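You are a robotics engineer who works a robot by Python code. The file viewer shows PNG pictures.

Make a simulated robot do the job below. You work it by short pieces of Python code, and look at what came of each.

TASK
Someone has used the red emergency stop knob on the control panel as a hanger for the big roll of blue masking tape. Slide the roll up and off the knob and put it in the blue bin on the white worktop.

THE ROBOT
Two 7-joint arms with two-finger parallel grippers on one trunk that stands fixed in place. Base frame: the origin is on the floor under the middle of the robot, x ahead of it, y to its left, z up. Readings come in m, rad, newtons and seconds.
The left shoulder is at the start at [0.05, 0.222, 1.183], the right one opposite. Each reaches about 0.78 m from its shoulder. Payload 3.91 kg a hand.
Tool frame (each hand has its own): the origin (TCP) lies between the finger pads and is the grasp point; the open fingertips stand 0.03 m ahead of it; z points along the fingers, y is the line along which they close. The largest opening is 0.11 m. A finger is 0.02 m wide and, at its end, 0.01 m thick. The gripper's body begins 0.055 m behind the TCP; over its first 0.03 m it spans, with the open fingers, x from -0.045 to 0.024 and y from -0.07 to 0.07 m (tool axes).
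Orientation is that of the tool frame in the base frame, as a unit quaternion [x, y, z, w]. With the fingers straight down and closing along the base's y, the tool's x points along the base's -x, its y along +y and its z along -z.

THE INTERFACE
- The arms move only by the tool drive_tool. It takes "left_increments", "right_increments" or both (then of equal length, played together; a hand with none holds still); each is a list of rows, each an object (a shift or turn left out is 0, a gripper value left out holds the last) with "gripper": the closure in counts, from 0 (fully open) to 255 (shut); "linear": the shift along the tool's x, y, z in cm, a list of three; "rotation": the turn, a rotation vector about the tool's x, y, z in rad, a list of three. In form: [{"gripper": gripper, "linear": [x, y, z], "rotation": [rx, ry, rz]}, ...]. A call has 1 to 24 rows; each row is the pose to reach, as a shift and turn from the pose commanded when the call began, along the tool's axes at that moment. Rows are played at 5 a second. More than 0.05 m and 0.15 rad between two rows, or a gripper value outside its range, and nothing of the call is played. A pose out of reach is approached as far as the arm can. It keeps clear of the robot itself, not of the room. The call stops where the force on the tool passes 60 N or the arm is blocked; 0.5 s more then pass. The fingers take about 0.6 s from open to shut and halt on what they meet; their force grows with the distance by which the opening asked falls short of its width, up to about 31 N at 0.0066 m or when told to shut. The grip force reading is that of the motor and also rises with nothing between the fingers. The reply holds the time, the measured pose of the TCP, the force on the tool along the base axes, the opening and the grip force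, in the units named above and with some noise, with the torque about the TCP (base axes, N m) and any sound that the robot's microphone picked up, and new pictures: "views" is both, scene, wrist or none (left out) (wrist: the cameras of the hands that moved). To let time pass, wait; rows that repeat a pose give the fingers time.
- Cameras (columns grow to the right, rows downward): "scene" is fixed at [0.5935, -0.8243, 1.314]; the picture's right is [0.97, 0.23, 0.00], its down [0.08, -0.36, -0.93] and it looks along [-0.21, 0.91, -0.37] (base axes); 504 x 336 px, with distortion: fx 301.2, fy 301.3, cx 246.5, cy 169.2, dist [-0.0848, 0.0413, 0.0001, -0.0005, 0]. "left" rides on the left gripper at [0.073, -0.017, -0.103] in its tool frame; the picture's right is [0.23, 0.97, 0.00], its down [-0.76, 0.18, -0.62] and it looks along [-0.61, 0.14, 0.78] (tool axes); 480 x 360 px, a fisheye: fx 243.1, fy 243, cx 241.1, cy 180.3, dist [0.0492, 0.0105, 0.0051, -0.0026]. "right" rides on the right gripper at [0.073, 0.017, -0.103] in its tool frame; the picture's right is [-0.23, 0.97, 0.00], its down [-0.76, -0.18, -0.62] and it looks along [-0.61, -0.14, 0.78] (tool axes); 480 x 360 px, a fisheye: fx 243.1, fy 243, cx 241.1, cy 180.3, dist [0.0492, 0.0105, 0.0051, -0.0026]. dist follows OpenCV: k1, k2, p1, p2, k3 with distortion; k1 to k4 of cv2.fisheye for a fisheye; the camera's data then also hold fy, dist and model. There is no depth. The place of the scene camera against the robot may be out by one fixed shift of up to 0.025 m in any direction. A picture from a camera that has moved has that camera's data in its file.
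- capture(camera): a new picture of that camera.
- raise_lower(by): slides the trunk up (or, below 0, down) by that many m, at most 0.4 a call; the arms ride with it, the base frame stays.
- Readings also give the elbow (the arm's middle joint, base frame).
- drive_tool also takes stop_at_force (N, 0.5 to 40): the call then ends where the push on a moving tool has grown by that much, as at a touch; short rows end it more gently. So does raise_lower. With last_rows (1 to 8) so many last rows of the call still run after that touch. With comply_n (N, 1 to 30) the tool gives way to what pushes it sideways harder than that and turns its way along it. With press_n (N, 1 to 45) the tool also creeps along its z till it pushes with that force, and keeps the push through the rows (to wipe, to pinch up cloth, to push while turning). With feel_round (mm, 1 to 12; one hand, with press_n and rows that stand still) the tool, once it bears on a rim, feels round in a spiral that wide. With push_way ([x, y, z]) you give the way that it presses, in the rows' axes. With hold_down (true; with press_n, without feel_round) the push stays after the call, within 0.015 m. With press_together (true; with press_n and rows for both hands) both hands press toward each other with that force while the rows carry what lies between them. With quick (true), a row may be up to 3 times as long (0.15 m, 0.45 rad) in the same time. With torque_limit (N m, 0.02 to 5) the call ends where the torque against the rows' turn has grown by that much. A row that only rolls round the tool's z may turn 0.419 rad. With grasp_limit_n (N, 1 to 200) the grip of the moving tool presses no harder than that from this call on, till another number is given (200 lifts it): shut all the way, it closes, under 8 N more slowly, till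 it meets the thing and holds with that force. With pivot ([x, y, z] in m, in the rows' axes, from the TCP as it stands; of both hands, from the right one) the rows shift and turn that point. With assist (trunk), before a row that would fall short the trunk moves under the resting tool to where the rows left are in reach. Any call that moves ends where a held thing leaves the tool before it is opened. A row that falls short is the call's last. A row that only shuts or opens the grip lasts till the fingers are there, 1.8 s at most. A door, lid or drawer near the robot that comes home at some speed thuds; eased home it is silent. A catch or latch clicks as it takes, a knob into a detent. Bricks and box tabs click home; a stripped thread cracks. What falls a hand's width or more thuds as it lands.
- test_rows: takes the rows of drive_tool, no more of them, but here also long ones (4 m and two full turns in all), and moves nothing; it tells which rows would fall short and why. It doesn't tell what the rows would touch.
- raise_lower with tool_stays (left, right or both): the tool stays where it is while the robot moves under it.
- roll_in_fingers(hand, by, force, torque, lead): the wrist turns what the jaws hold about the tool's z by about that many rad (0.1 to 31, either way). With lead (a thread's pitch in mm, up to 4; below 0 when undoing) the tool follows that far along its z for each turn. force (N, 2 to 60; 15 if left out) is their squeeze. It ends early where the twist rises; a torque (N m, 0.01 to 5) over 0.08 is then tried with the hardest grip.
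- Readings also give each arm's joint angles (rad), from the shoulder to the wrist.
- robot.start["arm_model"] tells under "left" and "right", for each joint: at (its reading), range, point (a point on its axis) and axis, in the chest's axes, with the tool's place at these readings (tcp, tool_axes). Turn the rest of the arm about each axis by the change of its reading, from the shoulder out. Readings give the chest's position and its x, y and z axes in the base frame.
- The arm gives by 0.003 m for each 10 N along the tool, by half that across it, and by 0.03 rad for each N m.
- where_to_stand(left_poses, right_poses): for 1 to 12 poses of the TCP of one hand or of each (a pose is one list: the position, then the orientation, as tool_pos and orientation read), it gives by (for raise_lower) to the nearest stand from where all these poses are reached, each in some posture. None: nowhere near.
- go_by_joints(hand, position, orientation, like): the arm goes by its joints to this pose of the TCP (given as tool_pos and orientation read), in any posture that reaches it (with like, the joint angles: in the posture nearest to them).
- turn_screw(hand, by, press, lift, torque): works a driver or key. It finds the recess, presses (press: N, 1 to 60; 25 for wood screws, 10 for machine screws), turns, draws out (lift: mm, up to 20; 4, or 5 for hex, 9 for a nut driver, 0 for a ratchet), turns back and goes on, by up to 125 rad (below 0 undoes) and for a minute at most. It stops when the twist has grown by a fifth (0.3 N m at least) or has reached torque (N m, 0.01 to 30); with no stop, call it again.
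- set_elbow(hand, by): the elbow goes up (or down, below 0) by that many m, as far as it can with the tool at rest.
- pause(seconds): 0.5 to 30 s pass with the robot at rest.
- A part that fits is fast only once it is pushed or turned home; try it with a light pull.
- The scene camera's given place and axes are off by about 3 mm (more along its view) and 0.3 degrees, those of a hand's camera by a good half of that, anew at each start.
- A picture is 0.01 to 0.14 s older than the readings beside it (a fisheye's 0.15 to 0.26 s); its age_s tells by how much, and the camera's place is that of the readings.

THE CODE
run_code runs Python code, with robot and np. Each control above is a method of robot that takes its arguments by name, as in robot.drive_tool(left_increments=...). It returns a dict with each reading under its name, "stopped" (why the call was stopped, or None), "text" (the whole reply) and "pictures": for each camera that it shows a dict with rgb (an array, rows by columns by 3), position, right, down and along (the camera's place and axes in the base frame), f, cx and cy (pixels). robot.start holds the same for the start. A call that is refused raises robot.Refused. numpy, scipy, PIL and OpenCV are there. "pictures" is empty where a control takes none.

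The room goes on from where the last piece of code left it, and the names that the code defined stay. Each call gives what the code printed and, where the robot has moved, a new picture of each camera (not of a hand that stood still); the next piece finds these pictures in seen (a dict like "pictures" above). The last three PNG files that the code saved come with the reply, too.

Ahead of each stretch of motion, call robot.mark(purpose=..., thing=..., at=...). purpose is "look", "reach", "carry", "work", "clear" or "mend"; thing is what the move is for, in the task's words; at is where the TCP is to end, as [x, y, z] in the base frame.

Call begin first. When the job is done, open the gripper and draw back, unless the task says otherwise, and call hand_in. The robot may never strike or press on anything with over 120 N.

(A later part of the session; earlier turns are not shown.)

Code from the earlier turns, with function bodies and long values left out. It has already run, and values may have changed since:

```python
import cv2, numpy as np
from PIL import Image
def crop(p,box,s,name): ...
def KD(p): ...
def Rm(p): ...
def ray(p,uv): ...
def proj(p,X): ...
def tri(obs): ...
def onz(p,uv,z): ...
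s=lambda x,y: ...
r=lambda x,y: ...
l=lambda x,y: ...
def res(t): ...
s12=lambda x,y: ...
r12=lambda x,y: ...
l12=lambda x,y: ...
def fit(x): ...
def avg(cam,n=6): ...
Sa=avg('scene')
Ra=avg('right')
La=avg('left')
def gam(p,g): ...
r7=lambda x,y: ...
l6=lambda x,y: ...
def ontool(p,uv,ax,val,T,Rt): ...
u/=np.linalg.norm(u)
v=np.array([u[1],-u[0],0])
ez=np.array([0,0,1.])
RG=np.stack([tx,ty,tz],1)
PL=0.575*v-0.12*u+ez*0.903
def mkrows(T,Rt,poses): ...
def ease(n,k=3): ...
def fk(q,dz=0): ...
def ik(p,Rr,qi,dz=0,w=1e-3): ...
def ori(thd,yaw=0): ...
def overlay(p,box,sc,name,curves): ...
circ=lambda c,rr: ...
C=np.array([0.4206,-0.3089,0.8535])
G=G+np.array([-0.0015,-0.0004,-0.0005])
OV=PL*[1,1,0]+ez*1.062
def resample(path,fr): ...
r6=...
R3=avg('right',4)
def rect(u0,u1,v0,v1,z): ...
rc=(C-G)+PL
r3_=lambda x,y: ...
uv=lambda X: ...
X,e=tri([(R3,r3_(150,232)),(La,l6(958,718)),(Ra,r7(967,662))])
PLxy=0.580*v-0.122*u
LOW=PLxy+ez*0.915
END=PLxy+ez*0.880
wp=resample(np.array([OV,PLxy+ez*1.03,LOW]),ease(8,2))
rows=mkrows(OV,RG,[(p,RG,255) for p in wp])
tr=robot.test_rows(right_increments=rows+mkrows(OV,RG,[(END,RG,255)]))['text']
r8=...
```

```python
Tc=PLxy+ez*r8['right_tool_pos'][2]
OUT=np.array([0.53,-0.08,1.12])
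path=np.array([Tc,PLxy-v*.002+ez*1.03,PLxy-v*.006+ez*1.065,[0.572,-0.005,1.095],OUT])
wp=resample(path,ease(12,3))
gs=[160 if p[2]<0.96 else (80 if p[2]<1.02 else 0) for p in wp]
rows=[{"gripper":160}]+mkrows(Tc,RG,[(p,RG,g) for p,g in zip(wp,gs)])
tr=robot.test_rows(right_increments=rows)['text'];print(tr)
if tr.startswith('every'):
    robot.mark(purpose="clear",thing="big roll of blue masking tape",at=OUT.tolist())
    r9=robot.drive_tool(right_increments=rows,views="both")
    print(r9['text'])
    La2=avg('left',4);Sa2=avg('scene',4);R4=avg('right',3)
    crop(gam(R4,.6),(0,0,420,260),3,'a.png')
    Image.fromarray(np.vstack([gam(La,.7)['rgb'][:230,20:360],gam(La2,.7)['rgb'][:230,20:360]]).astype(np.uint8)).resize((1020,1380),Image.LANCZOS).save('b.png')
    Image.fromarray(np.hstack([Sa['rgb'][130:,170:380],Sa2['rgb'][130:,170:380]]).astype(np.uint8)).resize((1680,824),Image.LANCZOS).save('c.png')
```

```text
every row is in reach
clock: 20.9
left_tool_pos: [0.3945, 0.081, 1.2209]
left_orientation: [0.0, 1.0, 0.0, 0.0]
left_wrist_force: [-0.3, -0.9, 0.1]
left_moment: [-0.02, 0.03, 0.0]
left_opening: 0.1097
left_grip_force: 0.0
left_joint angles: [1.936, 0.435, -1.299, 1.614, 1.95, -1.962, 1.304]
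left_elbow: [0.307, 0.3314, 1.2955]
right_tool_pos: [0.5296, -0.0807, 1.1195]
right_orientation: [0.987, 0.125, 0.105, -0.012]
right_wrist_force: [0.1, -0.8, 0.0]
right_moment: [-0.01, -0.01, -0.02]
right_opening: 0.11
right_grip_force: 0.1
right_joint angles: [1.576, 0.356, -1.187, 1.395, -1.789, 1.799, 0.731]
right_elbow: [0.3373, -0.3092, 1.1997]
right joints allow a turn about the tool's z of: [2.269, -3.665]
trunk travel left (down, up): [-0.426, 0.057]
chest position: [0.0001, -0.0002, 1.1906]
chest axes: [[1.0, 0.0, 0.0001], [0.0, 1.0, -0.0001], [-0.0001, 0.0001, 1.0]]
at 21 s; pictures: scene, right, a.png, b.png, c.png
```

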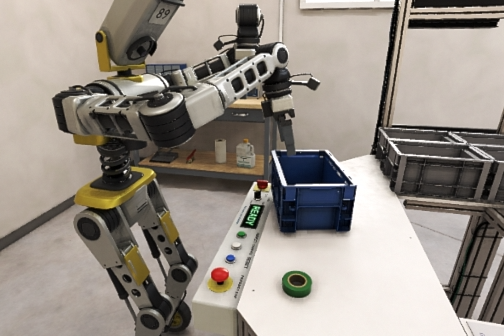

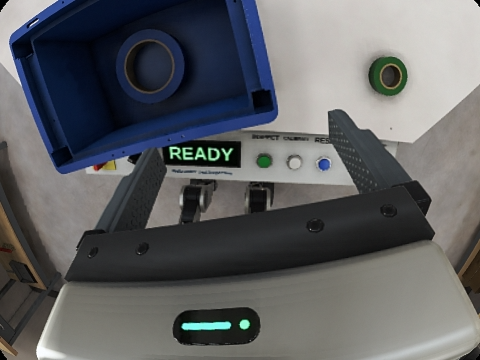

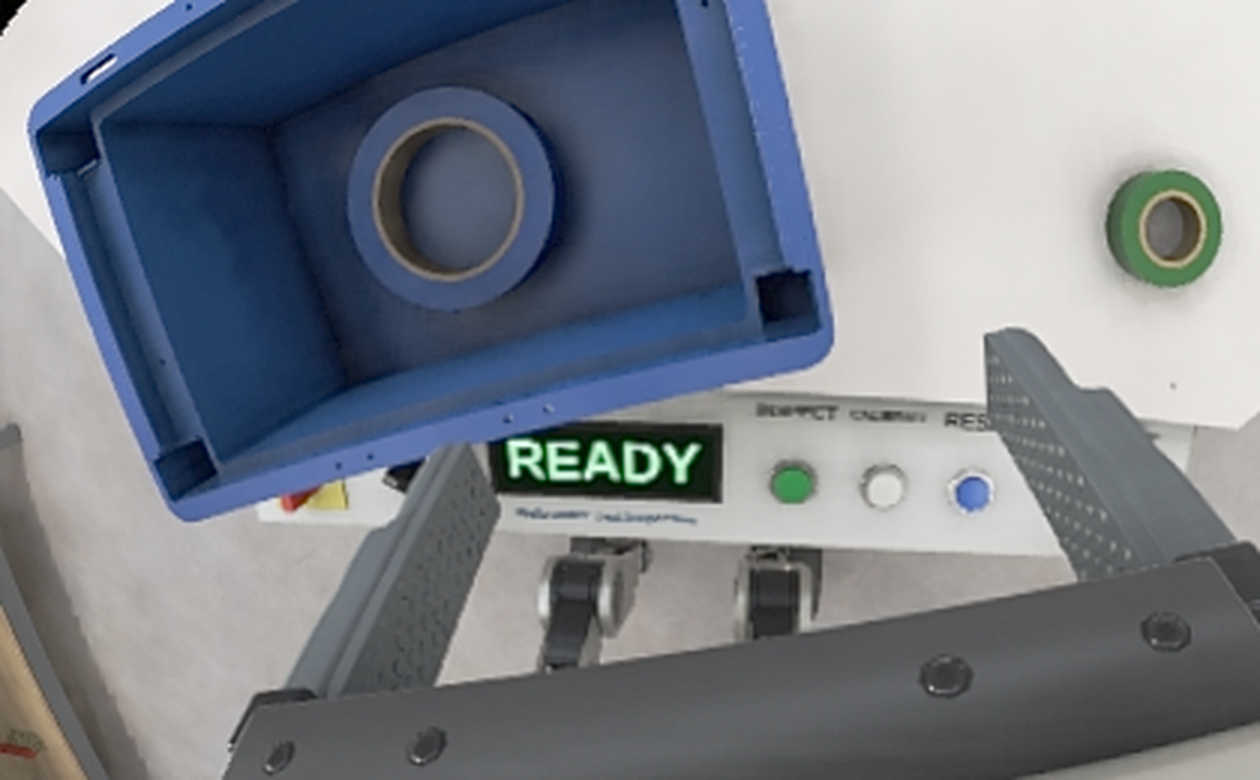

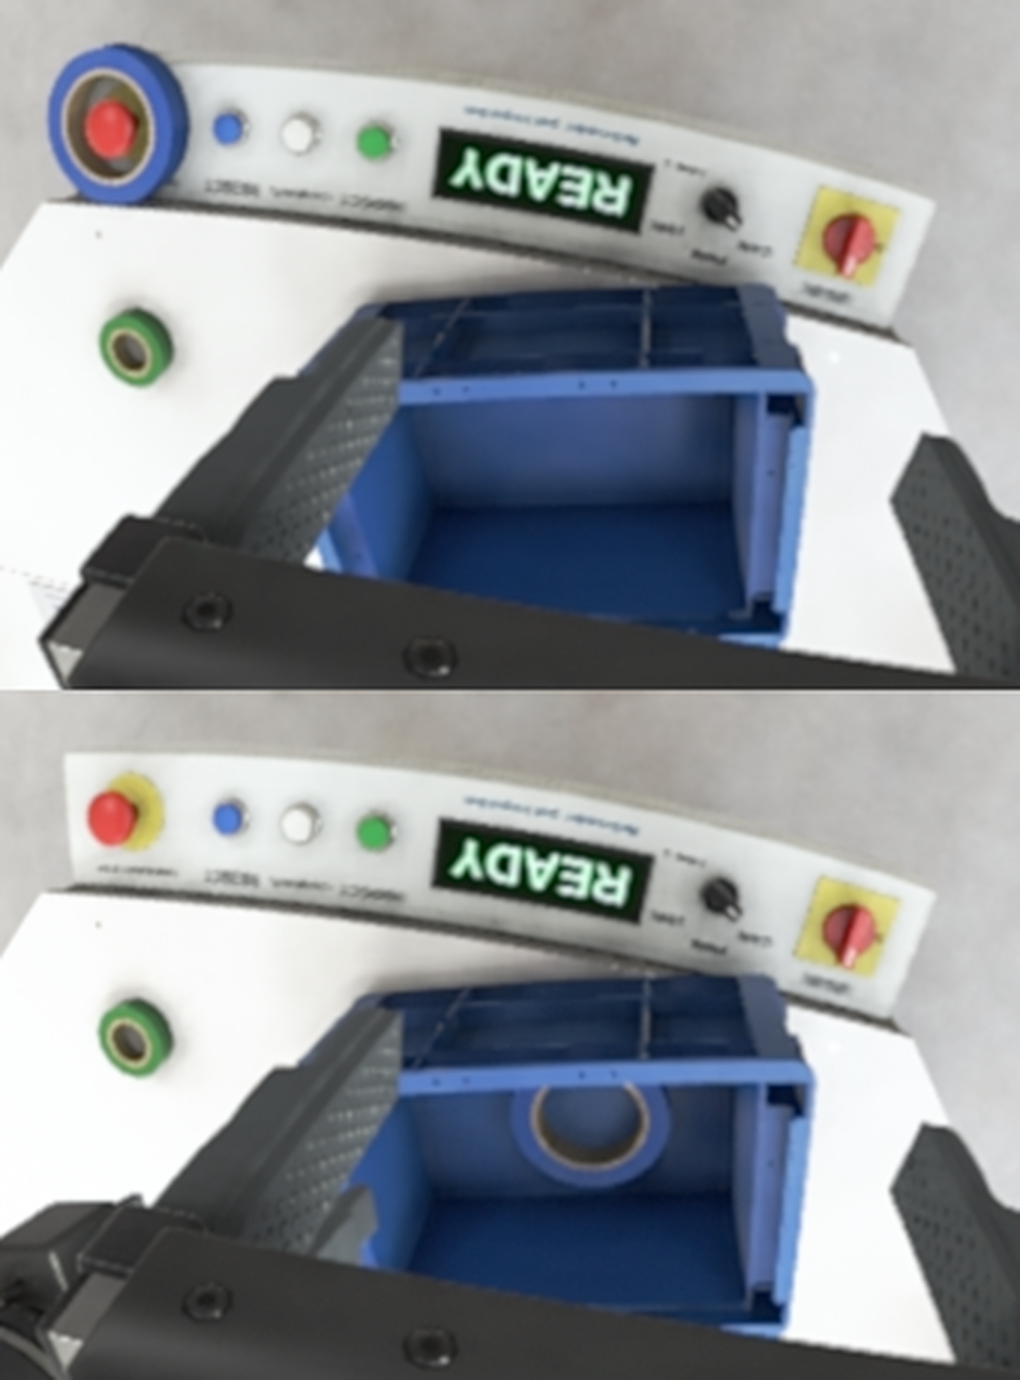

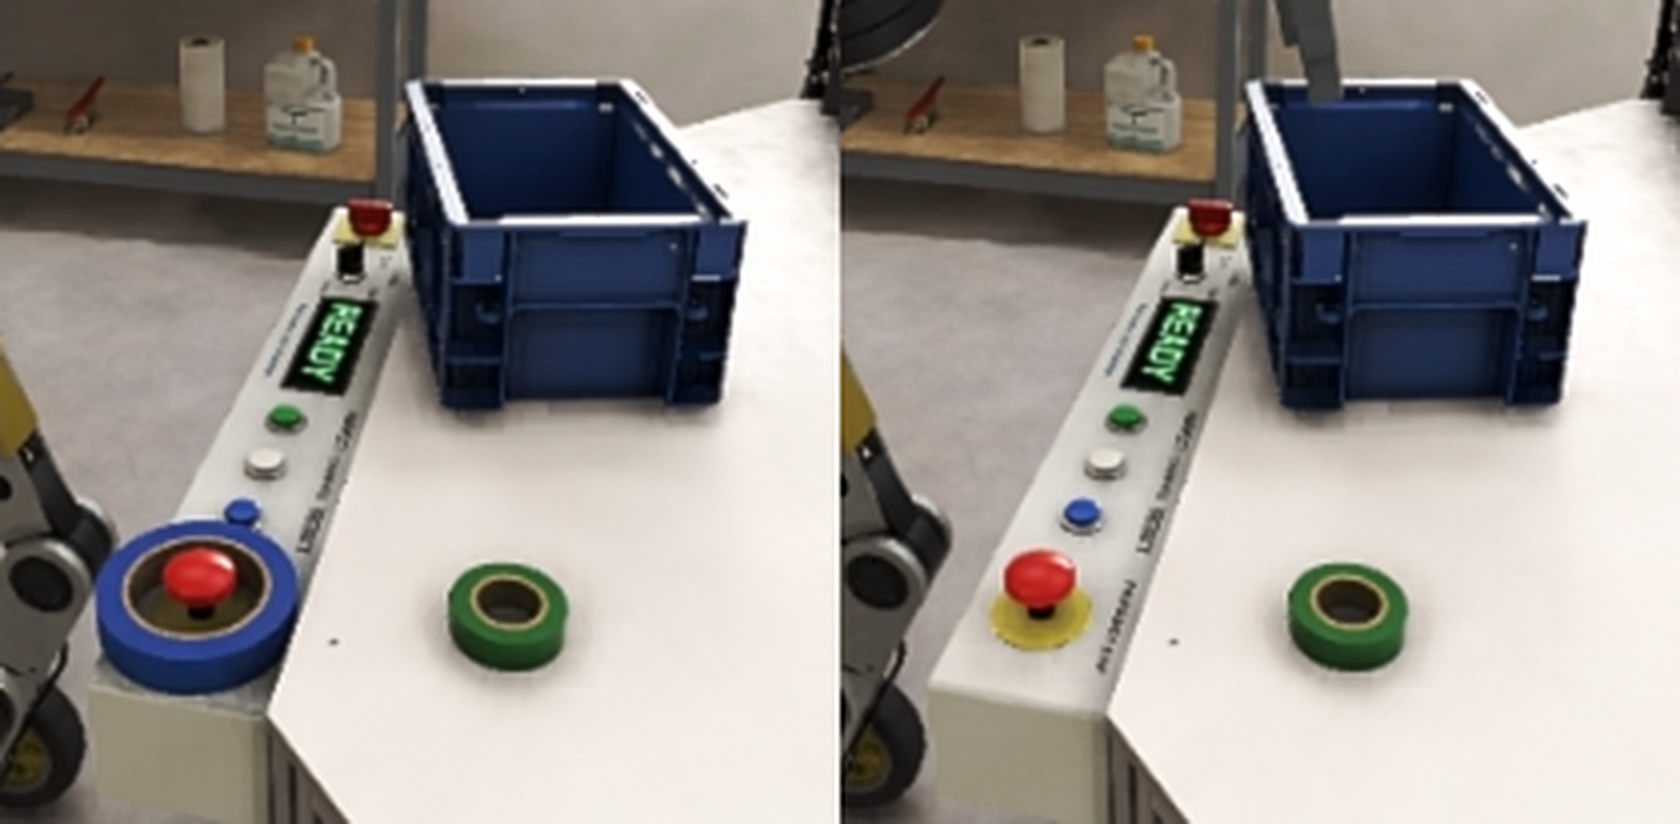

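Request:
hand_in()

```text
Handed in.
```

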